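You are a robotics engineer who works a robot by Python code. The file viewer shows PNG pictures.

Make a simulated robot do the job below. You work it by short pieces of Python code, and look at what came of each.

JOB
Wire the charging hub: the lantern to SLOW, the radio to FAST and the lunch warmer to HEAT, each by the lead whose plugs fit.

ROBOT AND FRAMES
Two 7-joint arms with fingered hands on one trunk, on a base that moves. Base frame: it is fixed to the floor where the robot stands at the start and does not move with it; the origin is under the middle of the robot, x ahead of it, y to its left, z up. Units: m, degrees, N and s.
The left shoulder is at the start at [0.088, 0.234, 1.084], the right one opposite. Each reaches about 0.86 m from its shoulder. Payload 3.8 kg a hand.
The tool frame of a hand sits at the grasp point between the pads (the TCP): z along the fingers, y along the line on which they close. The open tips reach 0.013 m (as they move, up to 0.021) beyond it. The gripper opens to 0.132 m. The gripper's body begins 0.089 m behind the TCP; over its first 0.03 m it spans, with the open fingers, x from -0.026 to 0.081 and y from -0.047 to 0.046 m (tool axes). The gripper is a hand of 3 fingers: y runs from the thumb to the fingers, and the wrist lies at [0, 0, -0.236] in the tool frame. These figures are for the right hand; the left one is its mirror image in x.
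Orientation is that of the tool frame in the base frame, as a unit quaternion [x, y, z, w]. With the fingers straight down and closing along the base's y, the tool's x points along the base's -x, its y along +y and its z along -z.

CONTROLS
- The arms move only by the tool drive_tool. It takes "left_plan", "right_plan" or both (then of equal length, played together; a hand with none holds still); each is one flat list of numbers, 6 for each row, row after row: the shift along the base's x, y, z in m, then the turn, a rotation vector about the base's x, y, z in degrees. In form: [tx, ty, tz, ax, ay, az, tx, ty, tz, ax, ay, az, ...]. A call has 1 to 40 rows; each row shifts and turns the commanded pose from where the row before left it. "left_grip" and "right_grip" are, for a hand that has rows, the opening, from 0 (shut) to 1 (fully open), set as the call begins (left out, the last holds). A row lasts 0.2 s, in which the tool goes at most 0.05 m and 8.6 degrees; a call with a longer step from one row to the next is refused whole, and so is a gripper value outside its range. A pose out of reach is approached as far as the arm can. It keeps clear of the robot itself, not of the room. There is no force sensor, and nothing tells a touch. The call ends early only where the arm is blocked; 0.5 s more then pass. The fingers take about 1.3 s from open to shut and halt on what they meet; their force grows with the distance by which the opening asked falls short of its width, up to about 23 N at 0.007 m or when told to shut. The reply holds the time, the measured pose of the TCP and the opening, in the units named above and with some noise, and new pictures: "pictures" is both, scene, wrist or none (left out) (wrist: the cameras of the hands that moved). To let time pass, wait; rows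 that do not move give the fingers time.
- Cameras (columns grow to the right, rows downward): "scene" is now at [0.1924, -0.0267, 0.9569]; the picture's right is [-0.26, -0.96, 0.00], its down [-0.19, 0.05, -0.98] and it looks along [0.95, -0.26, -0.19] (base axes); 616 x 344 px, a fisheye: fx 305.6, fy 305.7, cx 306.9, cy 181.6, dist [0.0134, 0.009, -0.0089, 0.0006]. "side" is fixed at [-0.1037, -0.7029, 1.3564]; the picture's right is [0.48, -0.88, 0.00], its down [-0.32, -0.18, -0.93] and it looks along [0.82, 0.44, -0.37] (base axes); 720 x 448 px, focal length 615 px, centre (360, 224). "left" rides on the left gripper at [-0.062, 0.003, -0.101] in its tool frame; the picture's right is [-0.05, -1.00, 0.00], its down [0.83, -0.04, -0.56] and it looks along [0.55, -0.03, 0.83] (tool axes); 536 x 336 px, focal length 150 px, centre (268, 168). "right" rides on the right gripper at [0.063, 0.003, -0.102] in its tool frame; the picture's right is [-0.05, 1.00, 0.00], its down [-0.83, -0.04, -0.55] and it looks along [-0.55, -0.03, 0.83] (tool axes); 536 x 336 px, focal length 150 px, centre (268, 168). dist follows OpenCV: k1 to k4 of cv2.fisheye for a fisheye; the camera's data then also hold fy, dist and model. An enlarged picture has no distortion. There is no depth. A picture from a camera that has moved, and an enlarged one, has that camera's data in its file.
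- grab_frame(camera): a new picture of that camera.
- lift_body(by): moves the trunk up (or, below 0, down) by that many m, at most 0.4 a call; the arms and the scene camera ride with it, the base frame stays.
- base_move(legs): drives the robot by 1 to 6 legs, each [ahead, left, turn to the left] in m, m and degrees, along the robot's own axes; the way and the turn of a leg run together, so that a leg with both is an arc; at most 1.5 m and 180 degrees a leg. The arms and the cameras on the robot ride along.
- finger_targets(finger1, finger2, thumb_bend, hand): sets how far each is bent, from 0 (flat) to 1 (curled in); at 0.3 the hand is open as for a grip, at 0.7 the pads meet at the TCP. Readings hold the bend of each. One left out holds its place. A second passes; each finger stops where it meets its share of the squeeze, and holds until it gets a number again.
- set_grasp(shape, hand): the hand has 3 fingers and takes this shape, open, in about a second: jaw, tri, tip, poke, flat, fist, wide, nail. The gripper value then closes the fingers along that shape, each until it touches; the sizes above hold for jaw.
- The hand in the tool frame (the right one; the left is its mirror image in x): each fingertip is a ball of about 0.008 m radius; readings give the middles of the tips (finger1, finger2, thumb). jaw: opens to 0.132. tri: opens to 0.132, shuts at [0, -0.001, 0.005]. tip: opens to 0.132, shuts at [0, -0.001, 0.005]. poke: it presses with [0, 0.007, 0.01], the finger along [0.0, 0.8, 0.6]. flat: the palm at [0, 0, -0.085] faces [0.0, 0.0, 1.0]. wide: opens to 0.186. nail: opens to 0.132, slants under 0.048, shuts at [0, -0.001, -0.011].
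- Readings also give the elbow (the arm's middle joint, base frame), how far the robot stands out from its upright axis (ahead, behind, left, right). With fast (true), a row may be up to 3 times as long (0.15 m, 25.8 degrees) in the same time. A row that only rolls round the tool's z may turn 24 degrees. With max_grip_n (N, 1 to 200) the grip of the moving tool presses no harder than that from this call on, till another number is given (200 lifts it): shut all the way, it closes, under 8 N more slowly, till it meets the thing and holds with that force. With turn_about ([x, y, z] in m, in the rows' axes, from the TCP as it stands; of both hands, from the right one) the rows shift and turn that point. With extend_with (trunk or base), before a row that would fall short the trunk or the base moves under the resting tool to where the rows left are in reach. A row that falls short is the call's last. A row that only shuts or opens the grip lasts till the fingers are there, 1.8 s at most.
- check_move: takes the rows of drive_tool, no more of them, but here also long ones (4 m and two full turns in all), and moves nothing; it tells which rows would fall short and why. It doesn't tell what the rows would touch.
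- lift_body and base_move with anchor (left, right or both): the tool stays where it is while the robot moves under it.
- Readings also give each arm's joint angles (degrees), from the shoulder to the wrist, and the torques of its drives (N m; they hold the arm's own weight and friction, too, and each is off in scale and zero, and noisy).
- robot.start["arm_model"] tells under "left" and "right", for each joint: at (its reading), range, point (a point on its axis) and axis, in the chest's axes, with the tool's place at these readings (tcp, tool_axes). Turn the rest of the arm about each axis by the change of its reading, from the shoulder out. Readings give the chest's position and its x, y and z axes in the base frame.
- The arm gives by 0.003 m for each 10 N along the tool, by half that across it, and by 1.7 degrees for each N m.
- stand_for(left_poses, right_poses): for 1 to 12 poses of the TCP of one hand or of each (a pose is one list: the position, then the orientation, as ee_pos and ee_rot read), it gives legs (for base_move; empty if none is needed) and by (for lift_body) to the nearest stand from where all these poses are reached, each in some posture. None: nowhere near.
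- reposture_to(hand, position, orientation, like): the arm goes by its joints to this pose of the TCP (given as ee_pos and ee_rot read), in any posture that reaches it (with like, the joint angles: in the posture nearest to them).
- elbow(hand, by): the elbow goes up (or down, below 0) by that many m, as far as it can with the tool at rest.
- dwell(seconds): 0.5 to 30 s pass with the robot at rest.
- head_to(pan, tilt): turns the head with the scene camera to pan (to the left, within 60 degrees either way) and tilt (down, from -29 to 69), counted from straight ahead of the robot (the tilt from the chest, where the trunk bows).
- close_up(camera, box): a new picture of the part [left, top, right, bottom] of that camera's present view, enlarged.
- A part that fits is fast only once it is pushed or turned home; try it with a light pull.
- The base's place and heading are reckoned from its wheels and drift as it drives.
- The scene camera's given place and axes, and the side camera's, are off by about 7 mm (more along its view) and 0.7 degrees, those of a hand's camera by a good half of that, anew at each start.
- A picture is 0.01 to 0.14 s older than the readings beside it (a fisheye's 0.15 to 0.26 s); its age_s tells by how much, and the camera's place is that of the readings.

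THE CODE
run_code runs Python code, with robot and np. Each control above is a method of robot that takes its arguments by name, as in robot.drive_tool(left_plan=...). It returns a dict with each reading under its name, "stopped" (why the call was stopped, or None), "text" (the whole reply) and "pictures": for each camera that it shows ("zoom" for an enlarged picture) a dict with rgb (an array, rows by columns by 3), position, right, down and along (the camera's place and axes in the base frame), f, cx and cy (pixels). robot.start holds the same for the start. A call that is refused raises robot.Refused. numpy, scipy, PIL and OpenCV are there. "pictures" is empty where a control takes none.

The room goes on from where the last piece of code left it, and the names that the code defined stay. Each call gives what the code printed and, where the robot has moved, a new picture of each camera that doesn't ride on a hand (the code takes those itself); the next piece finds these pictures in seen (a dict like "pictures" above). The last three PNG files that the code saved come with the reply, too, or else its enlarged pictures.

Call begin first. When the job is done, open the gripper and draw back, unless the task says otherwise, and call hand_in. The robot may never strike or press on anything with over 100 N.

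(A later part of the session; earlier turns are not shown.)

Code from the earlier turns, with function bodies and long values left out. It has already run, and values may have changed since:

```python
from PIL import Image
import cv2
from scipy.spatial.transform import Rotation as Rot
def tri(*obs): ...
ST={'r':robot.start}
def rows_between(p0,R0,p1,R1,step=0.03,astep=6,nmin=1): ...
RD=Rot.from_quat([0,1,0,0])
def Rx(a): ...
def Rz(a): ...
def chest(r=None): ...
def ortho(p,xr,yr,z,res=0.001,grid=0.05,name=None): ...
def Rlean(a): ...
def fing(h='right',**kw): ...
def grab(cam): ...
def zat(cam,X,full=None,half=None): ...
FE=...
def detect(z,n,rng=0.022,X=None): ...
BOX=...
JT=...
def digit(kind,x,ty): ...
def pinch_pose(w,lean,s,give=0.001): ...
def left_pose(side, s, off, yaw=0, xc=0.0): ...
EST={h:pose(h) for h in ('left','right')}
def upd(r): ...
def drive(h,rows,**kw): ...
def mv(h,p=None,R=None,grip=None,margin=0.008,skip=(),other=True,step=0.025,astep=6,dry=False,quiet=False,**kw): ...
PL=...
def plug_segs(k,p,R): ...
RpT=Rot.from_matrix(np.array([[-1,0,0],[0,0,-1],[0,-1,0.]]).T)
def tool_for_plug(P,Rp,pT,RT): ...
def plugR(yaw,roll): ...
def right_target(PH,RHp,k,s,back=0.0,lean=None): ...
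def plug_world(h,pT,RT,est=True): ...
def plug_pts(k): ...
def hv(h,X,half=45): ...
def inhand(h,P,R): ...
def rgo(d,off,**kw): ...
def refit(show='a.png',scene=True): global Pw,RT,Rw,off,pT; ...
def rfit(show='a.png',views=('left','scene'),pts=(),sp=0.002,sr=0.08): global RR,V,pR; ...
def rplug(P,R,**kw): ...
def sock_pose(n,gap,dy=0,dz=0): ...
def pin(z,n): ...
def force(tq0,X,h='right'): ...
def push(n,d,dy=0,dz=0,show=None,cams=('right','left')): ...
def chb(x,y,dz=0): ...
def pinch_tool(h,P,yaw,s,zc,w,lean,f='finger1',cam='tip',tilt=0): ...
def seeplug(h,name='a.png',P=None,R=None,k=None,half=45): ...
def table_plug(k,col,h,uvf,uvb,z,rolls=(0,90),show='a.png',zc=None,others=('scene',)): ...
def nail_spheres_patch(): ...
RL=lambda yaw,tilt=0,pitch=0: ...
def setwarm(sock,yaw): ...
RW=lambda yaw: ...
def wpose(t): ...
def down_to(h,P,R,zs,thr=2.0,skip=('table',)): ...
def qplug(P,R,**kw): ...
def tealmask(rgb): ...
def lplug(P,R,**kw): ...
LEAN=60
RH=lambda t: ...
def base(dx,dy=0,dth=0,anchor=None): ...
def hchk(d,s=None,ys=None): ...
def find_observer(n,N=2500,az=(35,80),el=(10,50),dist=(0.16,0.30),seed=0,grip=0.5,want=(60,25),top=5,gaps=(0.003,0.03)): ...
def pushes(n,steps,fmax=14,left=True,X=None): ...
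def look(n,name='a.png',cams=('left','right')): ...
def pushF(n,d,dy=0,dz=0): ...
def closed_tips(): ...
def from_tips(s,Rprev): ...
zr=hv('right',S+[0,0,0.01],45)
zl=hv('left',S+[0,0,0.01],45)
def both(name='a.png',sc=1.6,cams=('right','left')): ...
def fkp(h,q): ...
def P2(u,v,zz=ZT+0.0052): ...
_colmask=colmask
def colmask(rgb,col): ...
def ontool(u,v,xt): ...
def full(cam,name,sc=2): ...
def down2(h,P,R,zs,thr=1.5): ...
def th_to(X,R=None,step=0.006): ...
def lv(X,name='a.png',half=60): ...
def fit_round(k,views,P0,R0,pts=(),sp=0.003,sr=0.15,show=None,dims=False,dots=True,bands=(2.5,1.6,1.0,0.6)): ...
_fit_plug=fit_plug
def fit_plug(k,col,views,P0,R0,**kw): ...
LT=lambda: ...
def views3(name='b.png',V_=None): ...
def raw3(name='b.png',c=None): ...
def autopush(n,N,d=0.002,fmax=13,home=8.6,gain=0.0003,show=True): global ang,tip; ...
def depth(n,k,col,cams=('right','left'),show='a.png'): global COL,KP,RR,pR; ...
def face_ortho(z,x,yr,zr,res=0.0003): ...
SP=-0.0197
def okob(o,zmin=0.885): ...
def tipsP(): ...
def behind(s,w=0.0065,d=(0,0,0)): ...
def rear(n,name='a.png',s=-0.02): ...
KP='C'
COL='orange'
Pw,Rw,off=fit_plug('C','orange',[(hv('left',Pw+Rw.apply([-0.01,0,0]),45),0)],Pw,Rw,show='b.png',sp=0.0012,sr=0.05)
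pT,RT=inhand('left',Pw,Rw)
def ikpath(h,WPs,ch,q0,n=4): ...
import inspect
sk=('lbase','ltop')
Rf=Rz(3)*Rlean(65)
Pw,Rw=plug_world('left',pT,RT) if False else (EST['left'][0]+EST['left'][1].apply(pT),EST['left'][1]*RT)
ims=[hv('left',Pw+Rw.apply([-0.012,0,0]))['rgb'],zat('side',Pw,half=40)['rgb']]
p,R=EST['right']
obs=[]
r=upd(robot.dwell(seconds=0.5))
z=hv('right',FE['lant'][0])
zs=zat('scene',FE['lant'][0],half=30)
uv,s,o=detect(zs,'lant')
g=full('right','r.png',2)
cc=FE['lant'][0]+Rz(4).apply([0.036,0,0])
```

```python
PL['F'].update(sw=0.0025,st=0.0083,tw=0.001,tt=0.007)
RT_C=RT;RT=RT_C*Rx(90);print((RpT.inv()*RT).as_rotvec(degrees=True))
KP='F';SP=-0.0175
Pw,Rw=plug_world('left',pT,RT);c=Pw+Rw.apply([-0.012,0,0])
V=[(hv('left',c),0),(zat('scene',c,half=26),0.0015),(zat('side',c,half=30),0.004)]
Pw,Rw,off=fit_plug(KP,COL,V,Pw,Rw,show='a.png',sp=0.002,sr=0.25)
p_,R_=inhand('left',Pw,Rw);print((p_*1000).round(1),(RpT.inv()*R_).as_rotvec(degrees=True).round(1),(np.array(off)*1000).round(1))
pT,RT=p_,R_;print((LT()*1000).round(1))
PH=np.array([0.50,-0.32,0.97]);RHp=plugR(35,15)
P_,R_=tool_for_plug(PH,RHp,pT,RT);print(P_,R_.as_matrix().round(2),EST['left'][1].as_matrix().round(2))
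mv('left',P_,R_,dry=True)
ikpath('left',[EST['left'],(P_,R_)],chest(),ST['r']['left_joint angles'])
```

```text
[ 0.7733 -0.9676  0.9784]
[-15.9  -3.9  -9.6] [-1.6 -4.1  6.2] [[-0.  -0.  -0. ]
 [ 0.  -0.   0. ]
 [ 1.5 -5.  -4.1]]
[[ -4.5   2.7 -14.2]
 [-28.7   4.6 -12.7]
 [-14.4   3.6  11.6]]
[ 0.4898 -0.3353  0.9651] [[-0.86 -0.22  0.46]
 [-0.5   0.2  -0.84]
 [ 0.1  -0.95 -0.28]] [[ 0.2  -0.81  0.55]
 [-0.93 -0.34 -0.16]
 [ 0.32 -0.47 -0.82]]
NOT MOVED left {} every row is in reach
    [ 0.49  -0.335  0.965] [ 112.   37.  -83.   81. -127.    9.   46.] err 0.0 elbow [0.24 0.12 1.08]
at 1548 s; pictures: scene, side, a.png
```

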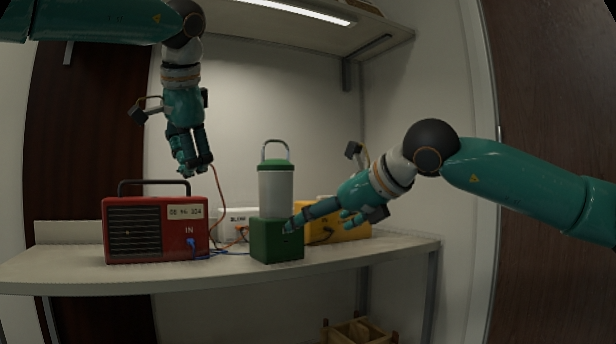

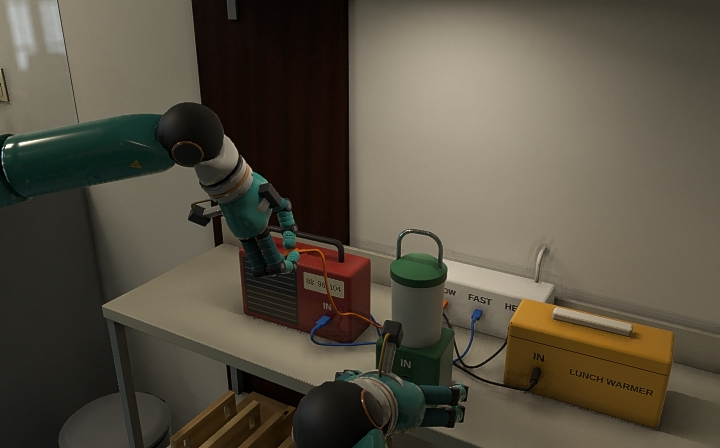

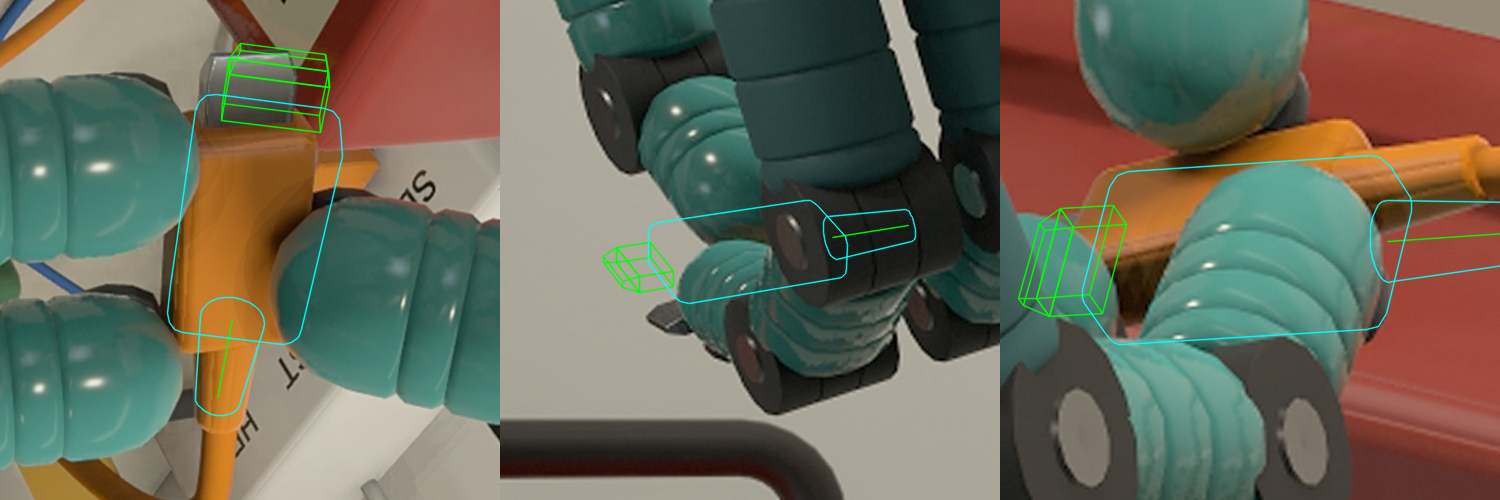

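```python
pT=np.array([-0.0126,-0.0013,-0.0078]);RT=RT_C*Rx(90)
Pw,Rw=plug_world('left',pT,RT);c=Pw+Rw.apply([-0.012,0,0])
zl=hv('left',c,30);zr=hv('right',c)
def g07(z,sc=1.6): return cv2.resize((255*(z['rgb']/255.)**0.7).astype(np.uint8),None,fx=sc,fy=sc,interpolation=cv2.INTER_CUBIC)
Image.fromarray(g07(zl,2.2)).save('a.png')
if zr is not None: Image.fromarray(g07(zr)).save('b.png')
print(zl['f'],zl['rgb'].shape)
```

```text
Traceback (most recent call last):
  File "code288", line 3, in <module>
    zl=hv('left',c,30);zr=hv('right',c)
                          ~~^^^^^^^^^^^
  File "code75", line 57, in hv
    p,R=EST[h];return atpose(zt(h,R.inv().apply(np.array(X)-p),half),p,R)
                             ~~^^^^^^^^^^^^^^^^^^^^^^^^^^^^^^^^^^^^^
  File "code62", line 15, in zt
    return fix(zoom(h,[round(u-half),round(v-hv),round(u+half),round(v+hv)]),h)
               ~~~~^^^^^^^^^^^^^^^^^^^^^^^^^^^^^^^^^^^^^^^^^^^^^^^^^^^^^^^^^
  File "code2", line 2, in zoom
    r=robot.close_up(camera=cam,box=[int(b) for b in box])
Refused: -95 is not a number from 0 to 536
at 1548 s; pictures: 3275_zoom.png
```

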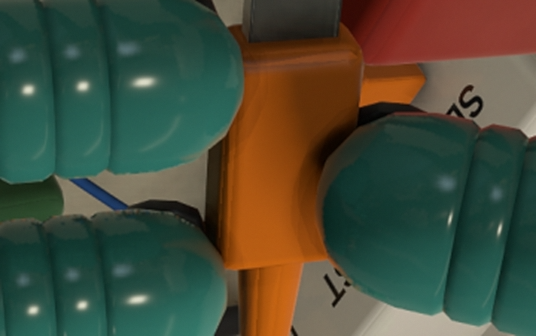

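```python
RT=Rx(-13)*RT_C*Rx(90);pT=np.array([-0.0126,-0.0015,-0.0085])
for PH,yaw,roll in [((0.50,-0.32,0.97),35,15),((0.50,-0.32,0.97),35,30),((0.50,-0.32,0.97),45,25),((0.49,-0.32,0.99),25,30),((0.49,-0.32,0.99),25,40)]:
    PH=np.array(PH);RHp=plugR(yaw,roll);print('==',PH,yaw,roll)
    P_,R_=tool_for_plug(PH,RHp,pT,RT);print('  left z',R_.apply([0,0,1]).round(2))
    ikpath('left',[EST['left'],(P_,R_)],chest(),ST['r']['left_joint angles'],n=10)
    ikpath('right',[EST['right'],right_target(PH,RHp,KP,SP,0.06),right_target(PH,RHp,KP,SP,0.0)],chest(),ST['r']['right_joint angles'],n=8)
```

```text
== [ 0.5  -0.32  0.97] 35 15
  left z [ 0.56 -0.83 -0.02]
    [ 0.494 -0.334  0.969] [  88.   29.  -55.   83. -164.   13.   49.] err 0.0 elbow [0.21 0.12 0.95]
    [ 0.44  -0.367  0.998] [  55.   60.    3.  112. -102.   67.  -44.] err 0.0 elbow [ 0.08 -0.64  0.94]
    [ 0.478 -0.331  0.969] [  61.   54.   -6.  106. -109.   64.  -45.] err 0.0 elbow [ 0.11 -0.61  0.92]
== [ 0.5  -0.32  0.97] 35 30
  left z [ 0.54 -0.79 -0.28]
    [ 0.494 -0.334  0.966] [ 109.   36.  -77.   84. -145.   19.   56.] err 0.0 elbow [0.24 0.12 1.06]
    [ 0.444 -0.373  0.996] [ 54.  58.   5. 105. -93.  67. -43.] err 0.0 elbow [ 0.08 -0.63  0.93]
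    [ 0.478 -0.331  0.97 ] [ 60.  52.  -3. 101. -99.  63. -43.] err 0.0 elbow [ 0.11 -0.6   0.92]
== [ 0.5  -0.32  0.97] 45 25
  left z [ 0.68 -0.7  -0.19]
    [ 0.497 -0.335  0.967] [  93.   28.  -57.   88. -164.   35.   55.] err 0.1 elbow [0.23 0.11 0.97]
    [ 0.453 -0.38   0.997] [ 59.  61.   1.  95. -82.  70. -61.] err 0.0 elbow [ 0.1  -0.63  0.95]
    [ 0.48  -0.334  0.969] [ 64.  55.  -6.  93. -88.  66. -60.] err 0.0 elbow [ 0.12 -0.6   0.94]
== [ 0.49 -0.32  0.99] 25 30
  left z [ 0.39 -0.88 -0.28]
    [ 0.482 -0.332  0.986] [ 126.   39. -102.   81. -100.   -5.   28.] err 0.1 elbow [0.24 0.11 1.15]
    [ 0.426 -0.362  1.016] [  54.   55.    8.  118. -108.   70.  -24.] err 0.0 elbow [ 0.08 -0.62  0.92]
    [ 0.467 -0.327  0.99 ] [  59.   50.   -1.  111. -115.   67.  -25.] err 0.0 elbow [ 0.11 -0.59  0.91]
== [ 0.49 -0.32  0.99] 25 40
  left z [ 0.37 -0.82 -0.44]
    [ 0.481 -0.332  0.985] [109.  35. -67.  77. -93.  31.   0.] err 0.1 elbow [0.24 0.12 1.07]
    [ 0.428 -0.366  1.013] [  51.   54.   11.  115. -102.   68.  -22.] err 0.0 elbow [ 0.08 -0.62  0.9 ]
    [ 0.467 -0.327  0.99 ] [  57.   49.    2.  109. -109.   64.  -23.] err 0.0 elbow [ 0.11 -0.59  0.9 ]
at 1548 s; pictures: none, as the robot has not moved
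```

```python
PH=np.array([0.495,-0.32,0.975]);RHp=plugR(32,33)
P_,R_=tool_for_plug(PH,RHp,pT,RT)
ikpath('left',[EST['left'],(P_,R_)],chest(),ST['r']['left_joint angles'],n=10)
Pr,Rr=right_target(PH,RHp,KP,SP,0.06);Pr=Pr+np.array([0,-0.005,0.012])
ikpath('right',[EST['right'],(Pr,Rr),right_target(PH,RHp,KP,SP,0.0)],chest(),ST['r']['right_joint angles'],n=8)
mv('left',P_,R_,step=0.012,astep=5)
r=upd(robot.dwell(seconds=0.5));print(r['left_opening'],r['left_fingertips'])
mv('right',Pr,Rr,grip=0.4,dry=True)
Pw,Rw=plug_world('left',pT,RT);c=Pw+Rw.apply([-0.012,0,0])
Image.fromarray(g07(hv('left',c))).save('a.png');Image.fromarray(g07(zat('scene',c,half=26),1.2)).save('b.png')
```

```text
[ 0.488 -0.333  0.971] [ 112.   37.  -80.   83. -127.   17.   42.] err 0.1 elbow [0.24 0.13 1.08]
    [ 0.437 -0.376  1.012] [ 54.  58.   8. 108. -94.  68. -36.] err 0.0 elbow [ 0.08 -0.63  0.93]
    [ 0.473 -0.329  0.975] [  59.   52.   -1.  104. -102.   63.  -37.] err 0.0 elbow [ 0.11 -0.6   0.91]
left [ 0.4885 -0.332   0.9687] err [ 0.3  1.1 -2.4] [-0.2  0.  -0.1] open 0.0066 q [111, 37, -78, 83, -126, 17, 39] {}
0.0066 [[-0.0122, 0.0106, -0.0114], [0.0121, 0.0109, -0.0107], [-0.0004, -0.0144, -0.0118]]
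NOT MOVED right {} every row is in reach
Traceback (most recent call last):
  File "code290", line 10, in <module>
    Image.fromarray(g07(hv('left',c))).save('a.png');Image.fromarray(g07(zat('scene',c,half=26),1.2)).save('b.png')
                    ^^^
NameError: name 'g07' is not defined
at 1552 s; pictures: scene, side
```

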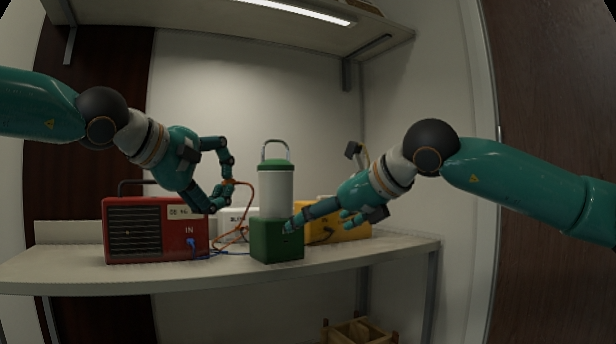

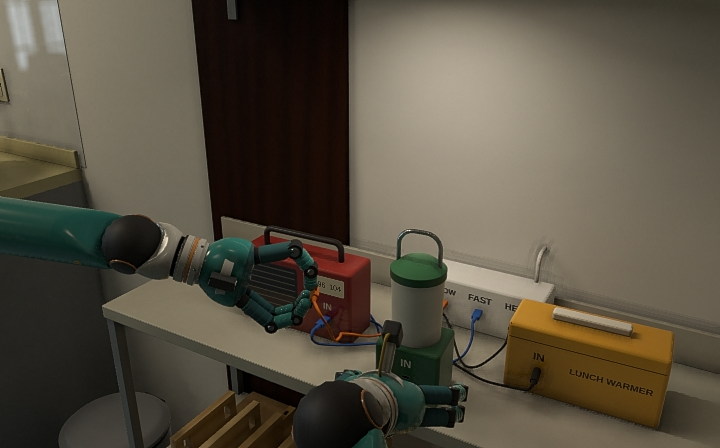

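```python
def g07(z,sc=1.6): return cv2.resize((255*(z['rgb']/255.)**0.7).astype(np.uint8),None,fx=sc,fy=sc,interpolation=cv2.INTER_CUBIC)
p,R=EST['right']
mv('right',(0.43,-0.46,1.0),Rot.from_rotvec((Rr*R.inv()).as_rotvec()*0.5)*R,grip=0.4,max_grip_n=200)
fing(finger1=0.585,finger2=0.45,thumb_bend=0.625)
mv('right',Pr,Rr)
fing(finger1=0.585,finger2=0.45,thumb_bend=0.625)
Pw,Rw=plug_world('left',pT,RT);c=Pw+Rw.apply([-0.012,0,0])
V=[(hv('left',c),0),(hv('right',c),0.0012),(zat('scene',c,half=26),0.0015)]
Pw,Rw,off=fit_plug(KP,COL,V,Pw,Rw,show='a.png',sp=0.0015,sr=0.15)
p_,R_=inhand('left',Pw,Rw);print((p_*1000).round(1),(RpT.inv()*R_).as_rotvec(degrees=True).round(1),(np.array(off)*1000).round(1))
raw3('b.png')
```

```text
right [ 0.4295 -0.4608  0.9993] err [-0.5 -0.8 -0.7] [0.1 0.4 0.3] open 0.0496 q [44, 69, 12, 114, -104, 67, -50] {}
right bend [0.58, 0.45, 0.62] tips [[12.5, 28.1, 5.3], [-12.1, 49.2, 4.8], [0.2, -21.8, 4.1]]
right [ 0.4356 -0.3769  1.0111] err [-1.7 -1.1 -1. ] [-0.4  0.1 -0.2] open 0.0368 q [54, 59, 7, 108, -94, 67, -36] {}
right bend [0.58, 0.45, 0.62] tips [[12.5, 28.1, 5.3], [-12.1, 49.2, 4.8], [0.2, -21.8, 4.1]]
[-12.8  -2.4  -4.2] [23.  -0.7  0.4] [[-0.   0.  -0. ]
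 [-0.9  0.9  0.1]
 [ 0.4  1.1  1.9]]
at 1558 s; pictures: scene, side, a.png, b.png
```

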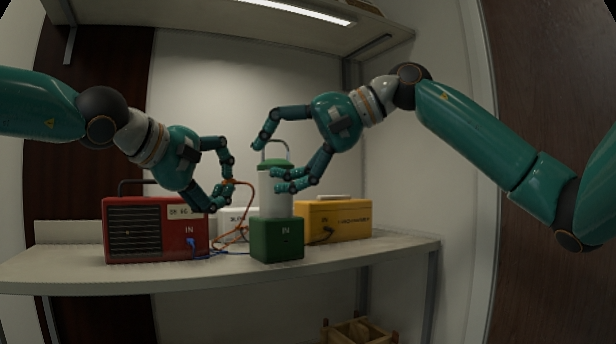

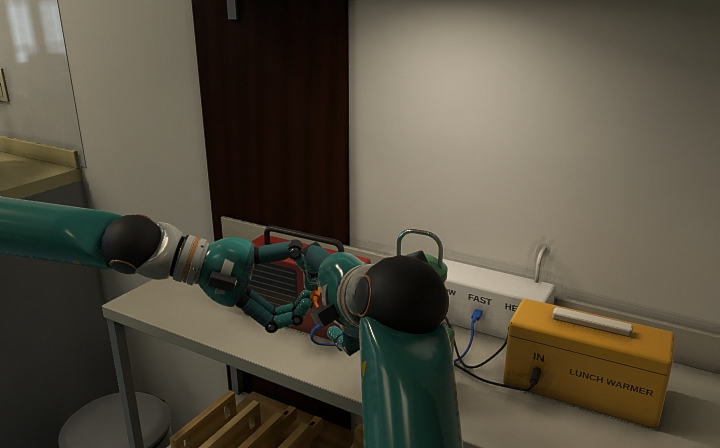

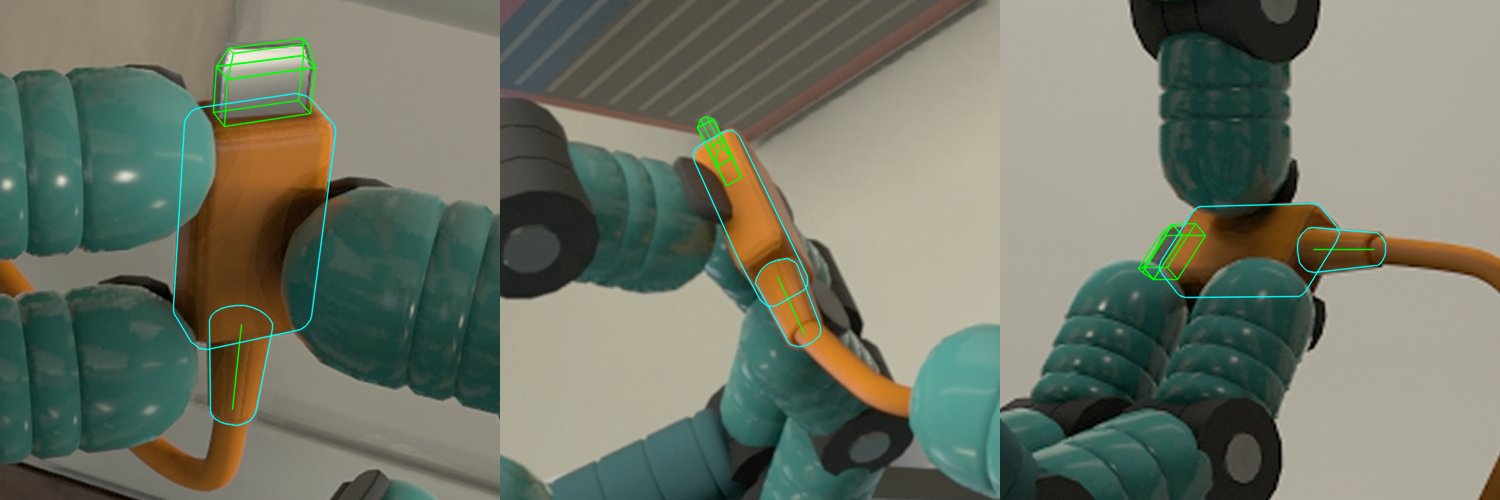

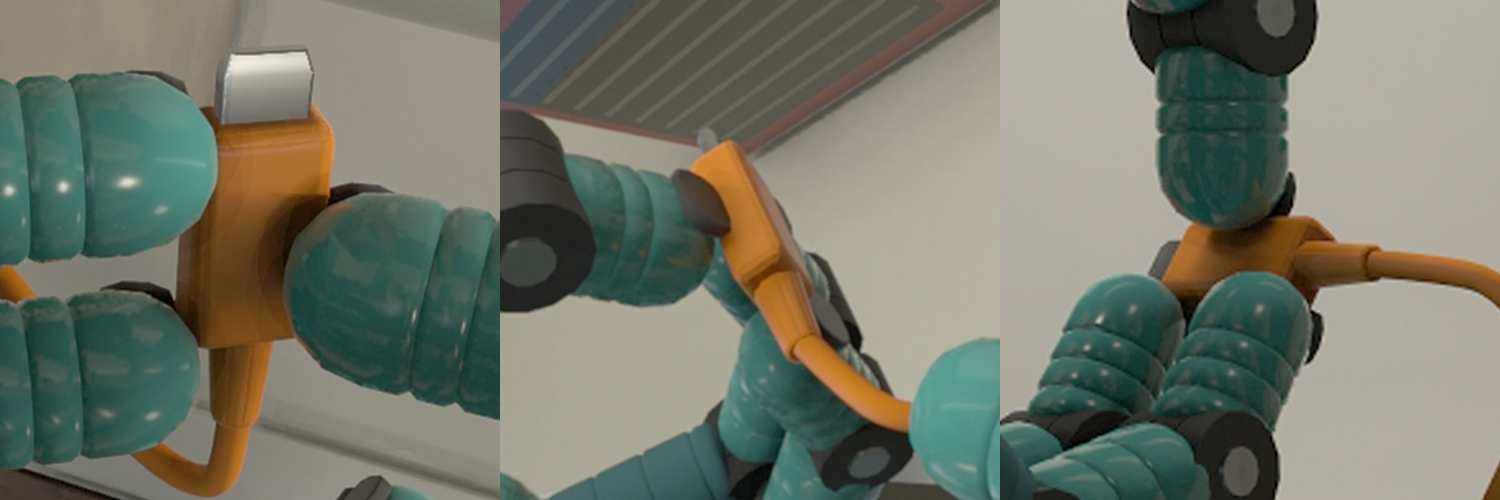

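```python
pT,RT=p_,R_
L=LT()*1000;print(L.round(1))
for s in (-12,-15,-17.5,-20,-22):
    for z_ in (-3,-1.5,0,1.5,3):
        t=np.array([s,3.6+7.3,z_]);print(s,z_,(np.linalg.norm(L-t,axis=1)-16).round(1),end=' | ')
    print()
print(JT)
```

```text
[[ -0.8   1.6 -14.8]
 [-25.2   1.1 -13. ]
 [-13.1   9.7   6.7]]
-12 -3 [ 2.8  3.2 -6.1] | -12 -1.5 [ 3.7  4.1 -7.6] | -12 0 [ 4.8  4.9 -9.1] | -12 1.5 [  5.9   5.9 -10.5] | -12 3 [  7.    6.9 -11.9] | 
-15 -3 [ 4.7  1.3 -6. ] | -15 -1.5 [ 5.6  2.2 -7.5] | -15 0 [ 6.5  3.2 -8.9] | -15 1.5 [  7.5   4.3 -10.3] | -15 3 [  8.6   5.4 -11.6] | 
-17.5 -3 [ 6.5 -0.  -5.2] | -17.5 -1.5 [ 7.3  1.  -6.6] | -17.5 0 [ 8.2  2.  -7.8] | -17.5 1.5 [ 9.1  3.1 -9. ] | -17.5 3 [ 10.1   4.3 -10.1] | 
-20 -3 [ 8.4 -1.1 -4. ] | -20 -1.5 [ 9.2 -0.  -5.2] | -20 0 [10.   1.1 -6.2] | -20 1.5 [10.9  2.3 -7.2] | -20 3 [11.8  3.5 -8. ] | 
-22 -3 [10.  -1.6 -2.7] | -22 -1.5 [10.7 -0.5 -3.8] | -22 0 [11.5  0.6 -4.7] | -22 1.5 [12.3  1.8 -5.6] | -22 3 [13.2  3.  -6.2] | 
{'f': {'t': [-0.01, 12.5, 22.8, 41, 74.5], 'd': [(20, -7), (27.6, -9.6), (37.6, -10.8), (52, -13.2), (68, -16)], 'k': [(35, -39), (41.2, -40.4), (48, -42.8), (55.6, -46.4), (55.6, -46.8)], 'b': (28, -88)}, 't': {'t': [-0.01, 12.3, 23.3, 42.2, 74.3], 'd': [(16, -13), (24, -14.4), (32.4, -15.2), (46, -16.4), (71, -16.4)], 'k': [(38, -40), (44.4, -41.2), (50.8, -42.8), (58.4, -48.8), (56.4, -46.8)], 'b': (31, -88)}}
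at 1558 s; pictures: none, as the robot has not moved
```

```python
WP=0.0054;SP=-0.0305
def right_target(PH,RHp,k,s,back=0.0,lean=None):
    p,R,ty,a=pinch_pose(WP or PL[k]['W'],lean or LEAN,s,0.0005);R=RHp*R;return PH+RHp.apply(p)+R.apply([0,0,-back]),R
def closed_tips():
    p,R=EST['right'];Tp=Rw.inv().apply(p+off[1]+R.apply(np.array(ST['r']['right_fingertips']))-Pw);y=Rw.inv().apply(R.apply([0,1,0]));w=(WP or PL[KP]['W'])/2+0.007
    f=Tp[0]+y*(-w-Tp[0][1])/y[1];t=Tp[2]+y*(w-Tp[2][1])/y[1];print('closed F1',(f*1000).round(1),'thumb',(t*1000).round(1),'gaps',round((-w-Tp[0][1])*1000,1),round((Tp[2][1]-w)*1000,1));return f,t
Pw,Rw=plug_world('left',pT,RT);print(Pw,Rw.as_euler('ZYX',degrees=True))
print(pinch_pose(WP,60,SP,0.0005)[2:])
P_,R_=right_target(Pw,Rw,KP,SP)
T0=np.array(ST['r']['right_fingertips'])
for d in [(-0.028,0,0.026),(-0.018,0,0.012),(-0.008,0,0.004),(0,0,0)]:
    Tp=Rw.inv().apply(P_+Rw.apply(d)+R_.apply(T0)-Pw)*1000
    print(d,Tp.round(1).tolist(),(np.linalg.norm(Tp[:,None]-L[None],axis=2)-16).min(1).round(1))
rgo((-0.028,0,0.026),off[1],dry=True)
```

```text
[ 0.4976 -0.3233  0.9737] [31.6532  0.5251 42.1449]
(np.float64(0.008248636250920512), np.float64(36.031879072470566))
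(-0.028, 0, 0.026) [[-63.4, -26.5, 15.8], [-80.0, -29.1, -11.9], [-54.8, 21.0, 33.2]] [39.3 46.6 34.7]
(-0.018, 0, 0.012) [[-53.4, -26.5, 1.8], [-70.0, -29.1, -25.9], [-44.8, 21.0, 19.2]] [26.2 39.6 19.9]
(-0.008, 0, 0.004) [[-43.4, -26.5, -6.2], [-60.0, -29.1, -33.9], [-34.8, 21.0, 11.2]] [17.8 34.6  8.9]
(0, 0, 0) [[-35.4, -26.5, -10.2], [-52.0, -29.1, -37.9], [-26.8, 21.0, 7.2]] [13.6 31.5  1.8]
NOT MOVED right {} every row is in reach
at 1558 s; pictures: scene, side
```

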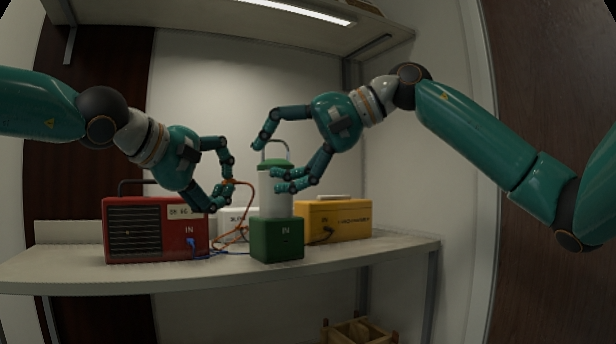

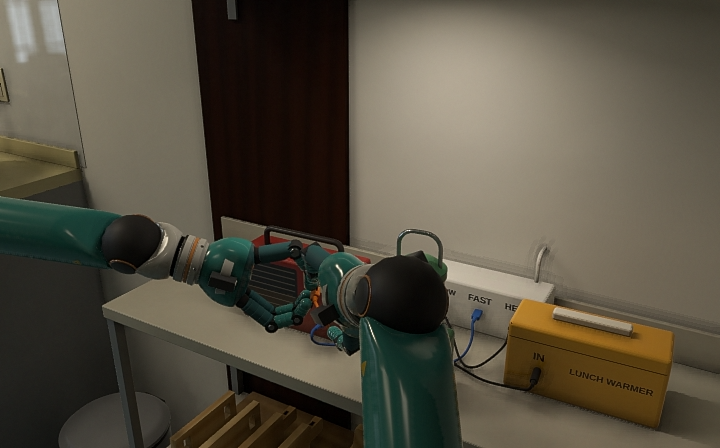

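```python
SP=-0.0315
rgo((-0.026,0,0.026),off[1])
rgo((-0.012,-0.001,0.018),off[1])
r=upd(robot.dwell(seconds=0.5))
V,T=refit();print((LT()*1000).round(1).tolist(),r['left_opening'])
closed_tips();views3()
```

```text
right [ 0.4513 -0.3689  0.9949] err [-0.1  0.2  0.5] [-0.2 -0.1  0.3] open 0.0368 q [54, 55, 6, 102, -90, 66, -32] {}
right [ 0.4599 -0.3579  0.9874] err [-1.  -0.1 -0.3] [-0.3 -0.2  0.1] open 0.0368 q [56, 54, 4, 101, -92, 64, -33] {}
in left [-12.5  -2.   -3.1] [15.8 -0.4 -0.8] offs [[-0.0, 0.0, -0.0], [0.1, 0.5, 0.8], [0.3, 0.4, 1.9]]
right tips in plug frame [[-47.1, -28.4, 5.1], [-63.6, -28.0, -22.8], [-39.6, 16.8, 28.3]]
[[-0.2, 3.4, -13.7], [-24.4, 3.5, -14.4], [-13.0, 9.6, 7.9]] 0.005
closed F1 [-40.2  -9.7  20.3] thumb [-42.2   9.7  22.5] gaps 18.7 7.1
at 1560 s; pictures: scene, side, a.png, b.png
```

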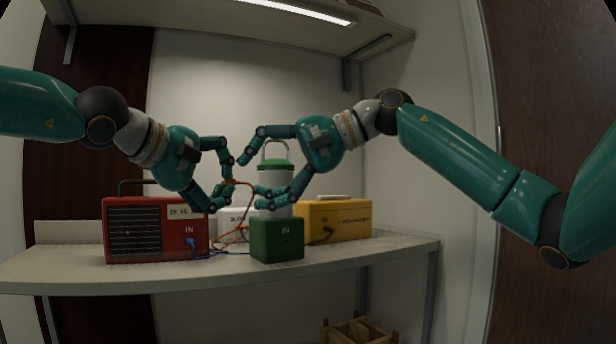

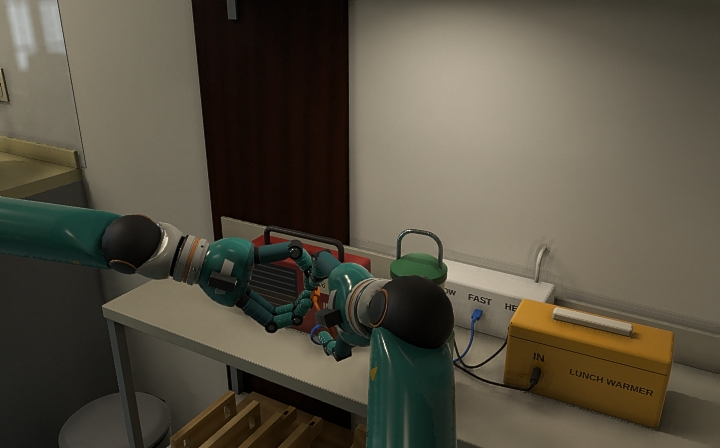

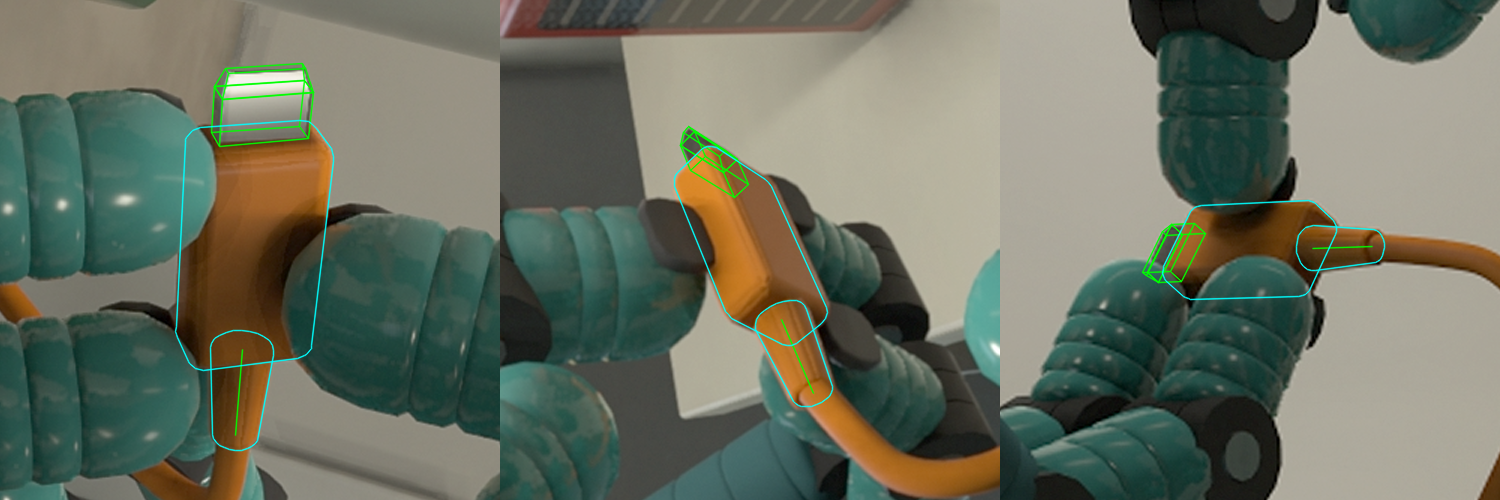

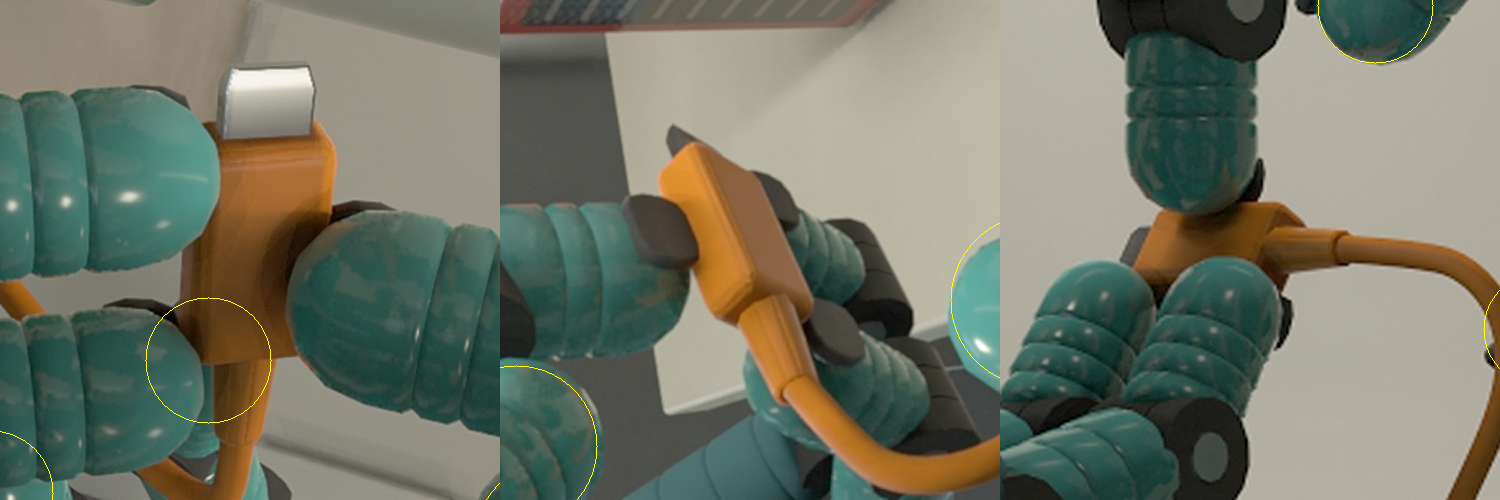

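```python
fing(finger1=0.63,thumb_bend=0.655)
rgo((-0.004,-0.001,0.009),off[1],quiet=True)
rgo((0,-0.0005,0.0),off[1])
V,T=refit(scene=False);print((LT()*1000).round(1).tolist(),ST['r']['left_opening'])
closed_tips();views3()
```

```text
right bend [0.63, 0.45, 0.65] tips [[11.6, 18.9, 4.8], [-12.1, 49.2, 4.8], [0.0, -17.0, 4.4]]
right [ 0.4609 -0.3421  0.9725] err [-2.5 -1.1 -0.8] [0.4 0.  0.1] open 0.0236 q [56, 54, -1, 105, -100, 62, -31] {}
in left [-12.4  -2.   -2.5] [13.6 -0.5 -1.6] offs [[0.0, 0.0, -0.0], [-0.3, 0.3, 0.6]]
right tips in plug frame [[-35.4, -18.9, -7.0], [-53.9, -28.3, -39.3], [-30.3, 16.6, 4.8]]
[[-0.1, 4.5, -13.6], [-24.4, 4.3, -14.3], [-12.9, 9.7, 8.2]] 0.005
closed F1 [-32.1  -9.7  -0.7] thumb [-32.8   9.7   0.1] gaps 9.2 6.9
at 1563 s; pictures: scene, side, a.png, b.png
```

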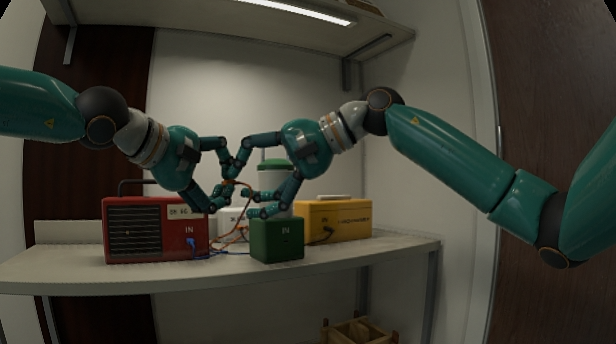

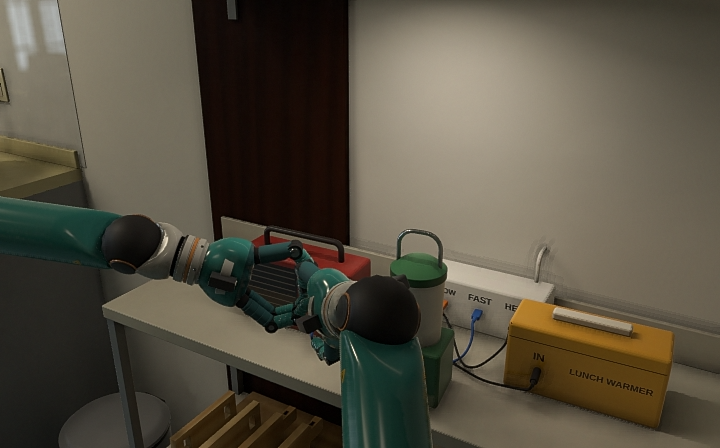

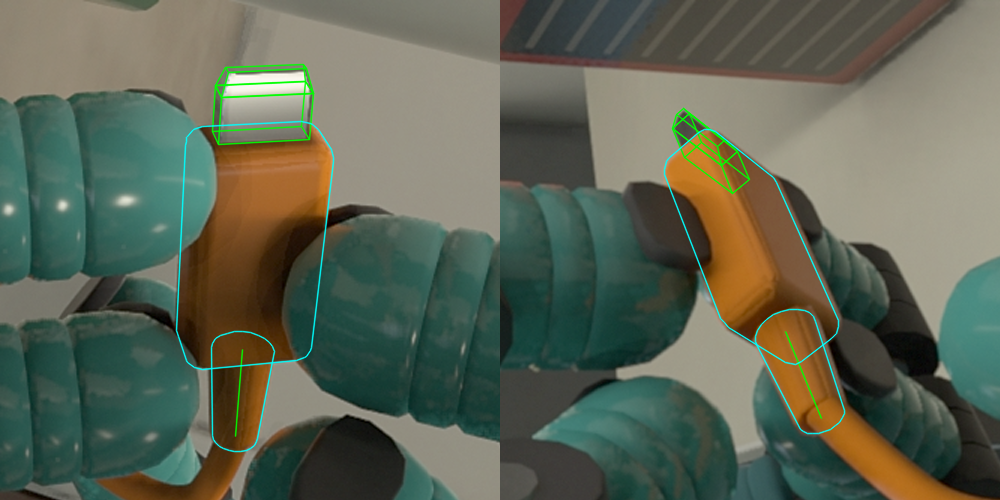

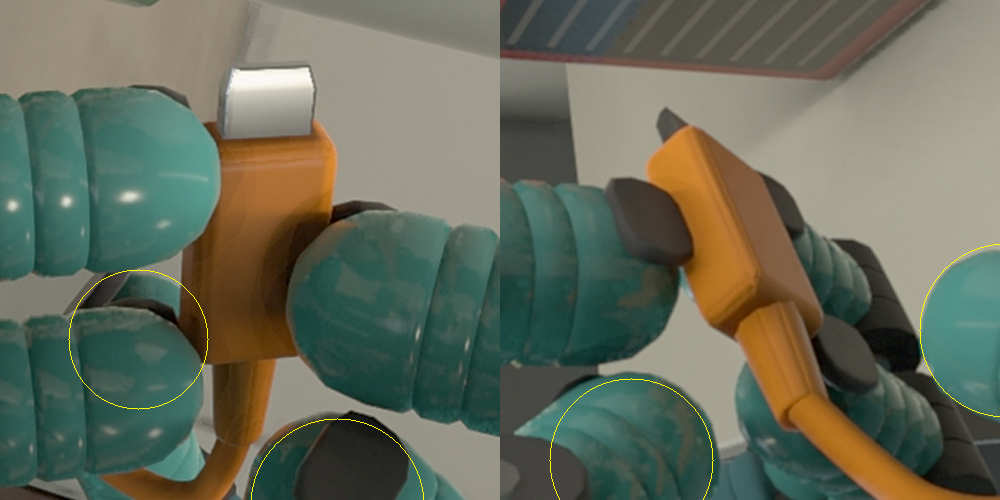

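```python
drive('right',[list(Rw.apply([0.0019,0,0.0003]))+[0,0,0]])
fing(finger1=0.68,thumb_bend=0.68)
V,T=refit();print((LT()*1000).round(1).tolist(),ST['r']['left_opening'])
closed_tips();views3()
```

```text
right bend [0.68, 0.45, 0.68] tips [[12.1, 11.5, 4.9], [-12.1, 49.2, 4.8], [0.1, -12.6, 3.2]]
in left [-12.2  -2.   -2.2] [14.3 -0.3 -1.8] offs [[-0.0, 0.0, -0.0], [0.2, 0.2, 0.6], [-0.0, -0.1, 1.9]]
right tips in plug frame [[-30.3, -13.7, -2.5], [-51.0, -29.3, -39.1], [-30.0, 12.7, 3.0]]
[[0.1, 4.6, -13.7], [-24.1, 4.3, -14.5], [-12.8, 10.1, 8.0]] 0.005
closed F1 [-28.9  -9.7   0.2] thumb [-31.1   9.7   1. ] gaps 4.0 3.0
at 1565 s; pictures: scene, side, a.png, b.png
```

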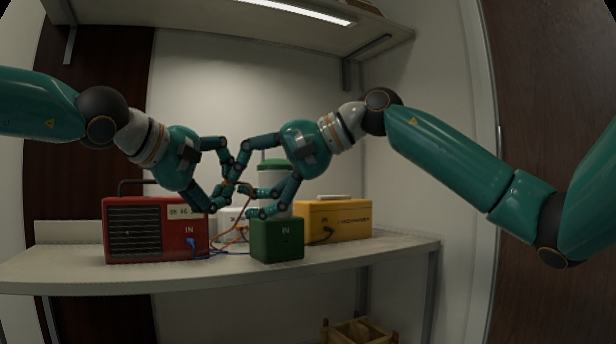

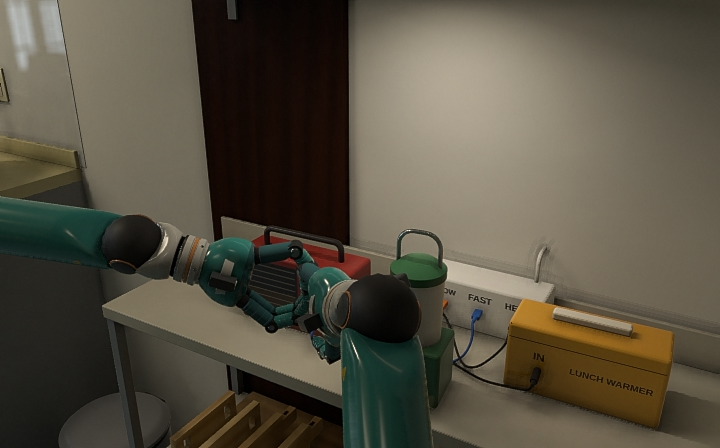

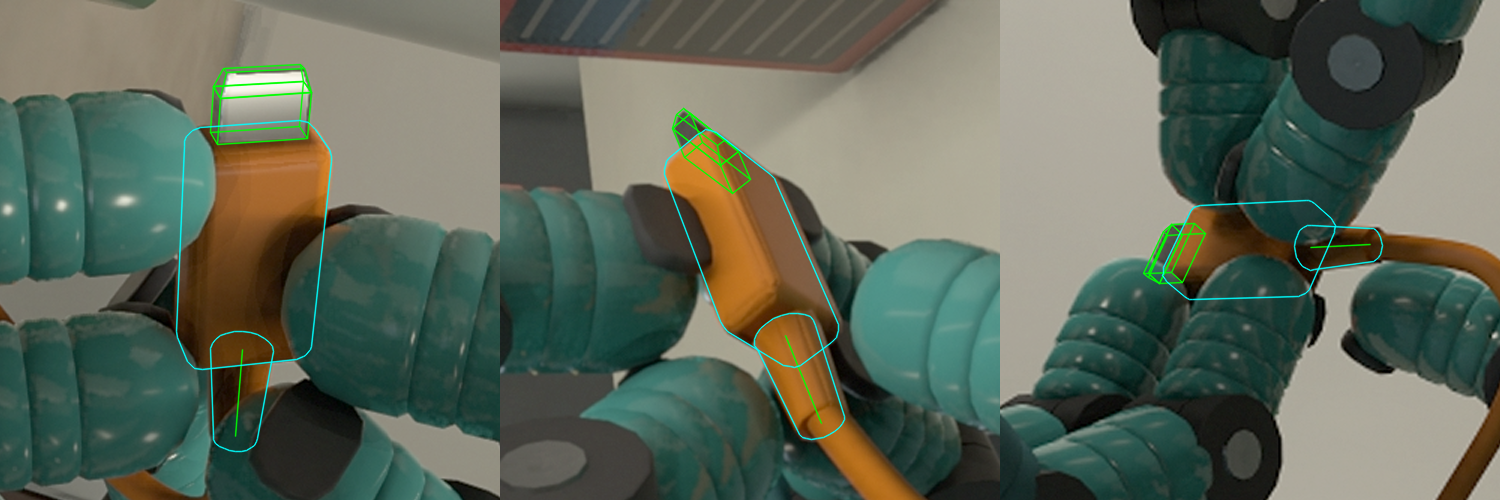

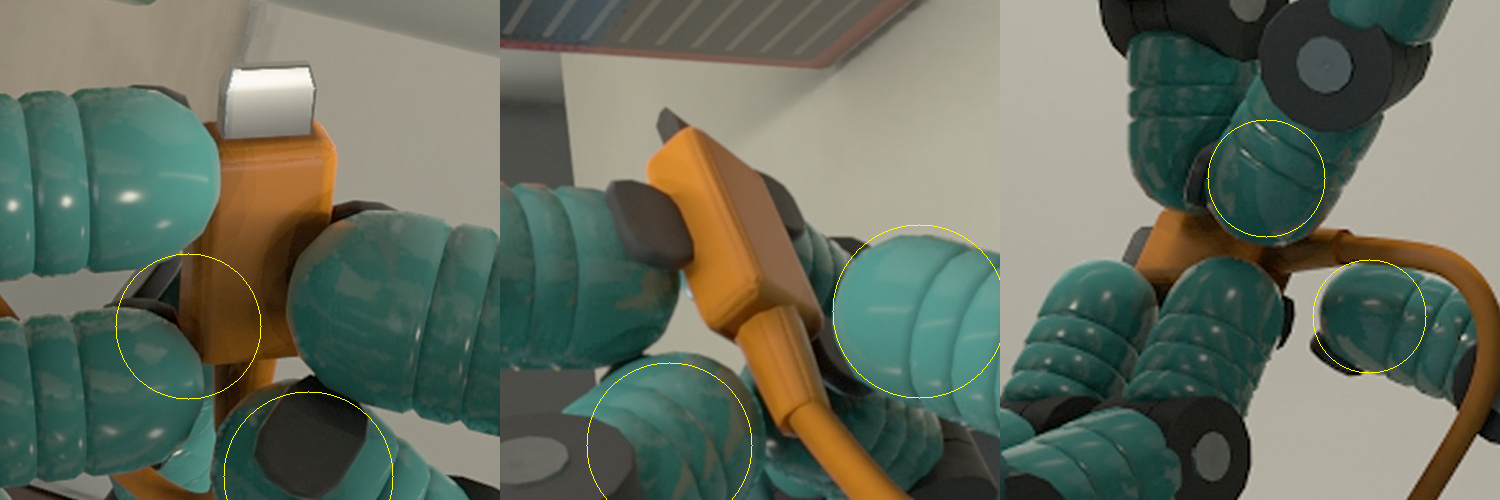

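```python
fing(finger1=0.71,thumb_bend=0.70)
fing(finger1=0.82,thumb_bend=0.745)
V,T=refit();print((LT()*1000).round(1).tolist(),ST['r']['left_opening'])
views3()
```

```text
right bend [0.71, 0.45, 0.7] tips [[12.1, 6.7, 4.3], [-12.1, 49.2, 4.8], [-0.9, -9.3, 4.2]]
right bend [0.71, 0.45, 0.69] tips [[12.1, 5.5, 2.7], [-12.1, 49.2, 4.8], [-0.1, -6.6, 2.4]]
in left [-11.8  -2.2  -2.1] [12.4 -0.4  0.1] offs [[-0.0, 0.0, -0.0], [0.8, 0.1, 0.5], [-0.1, -0.5, 2.2]]
right tips in plug frame [[-29.9, -8.3, 1.3], [-50.9, -26.5, -40.3], [-31.3, 8.8, 0.1]]
[[0.6, 5.2, -13.9], [-23.6, 5.6, -14.6], [-12.5, 11.6, 8.3]] 0.005
at 1567 s; pictures: scene, side, a.png, b.png
```

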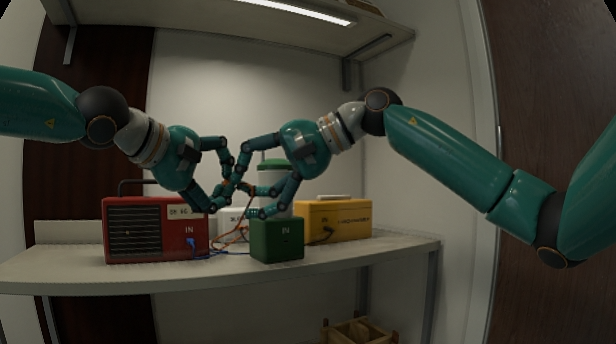

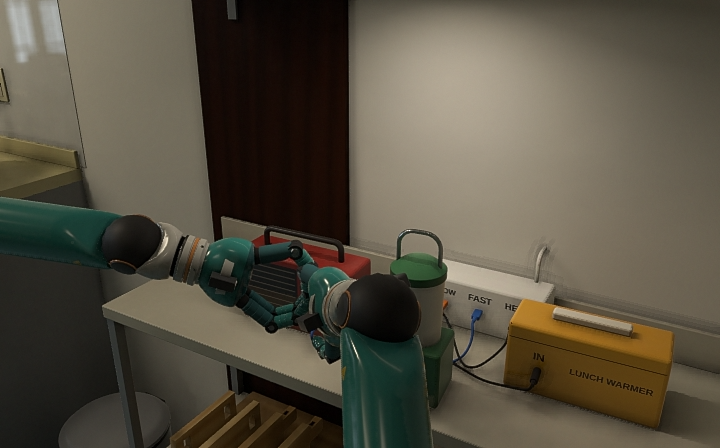

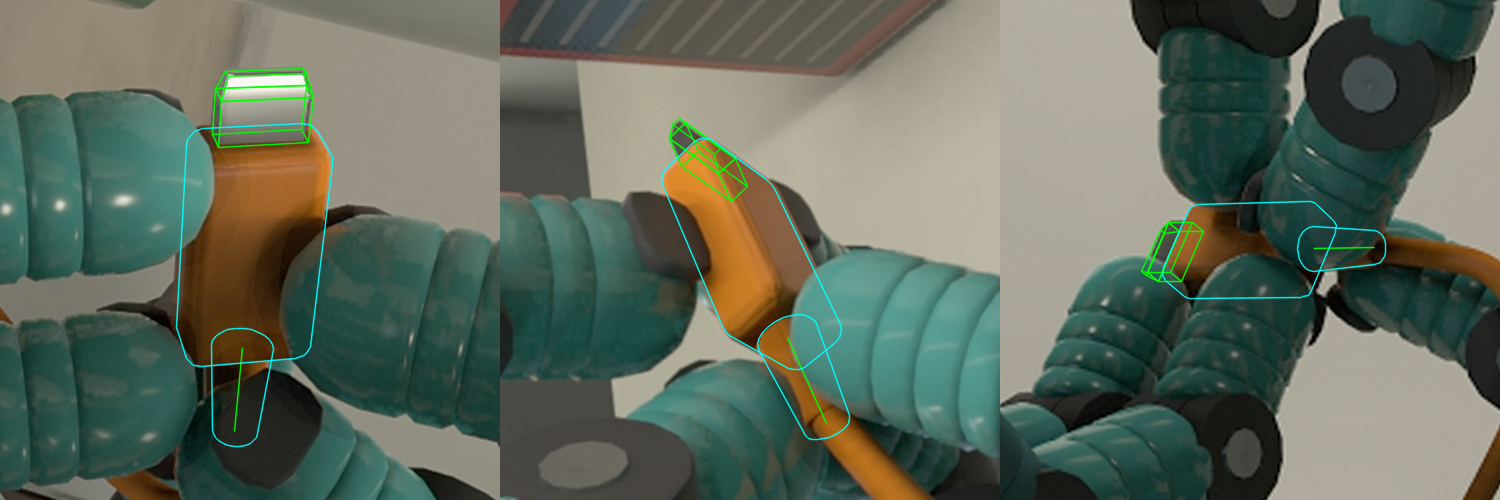

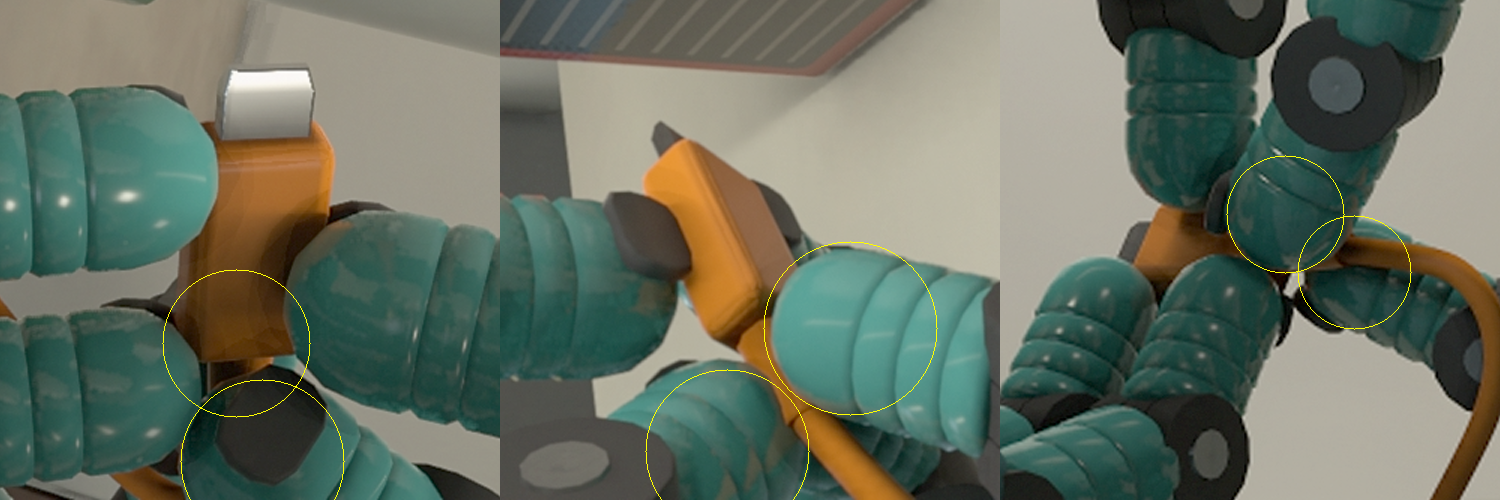

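```python
pR,RR=inhand('right',Pw-off[1],Rw)
r=drive('left',[[0]*6]*2,left_grip=0.13);r=upd(robot.dwell(seconds=0.5));print(r['left_opening'],r['left_fingertips'],r['right_fingertips'])
off=rfit()
Pw,Rw=plug_world('right',pR,RR);raw3()
```

```text
0.0168 [[-0.0117, 0.0158, -0.0105], [0.0121, 0.0169, -0.0098], [0.0002, -0.0178, -0.0119]] [[0.0121, 0.0055, 0.0027], [-0.0121, 0.0492, 0.0048], [0.0009, -0.0076, 0.0023]]
in right [ 16.79 -10.91  28.99] rot vs nominal [-6.  -2.4  5.1] offs [[0.0, -0.0, -0.0], [-0.3, 0.4, -0.7], [-0.1, -0.4, 1.3]]
tips in plug frame [[-30.1, -8.4, 2.0], [-54.0, -24.5, -38.9], [-29.9, 8.8, 2.4]]
at 1569 s; pictures: scene, side, a.png, b.png
```

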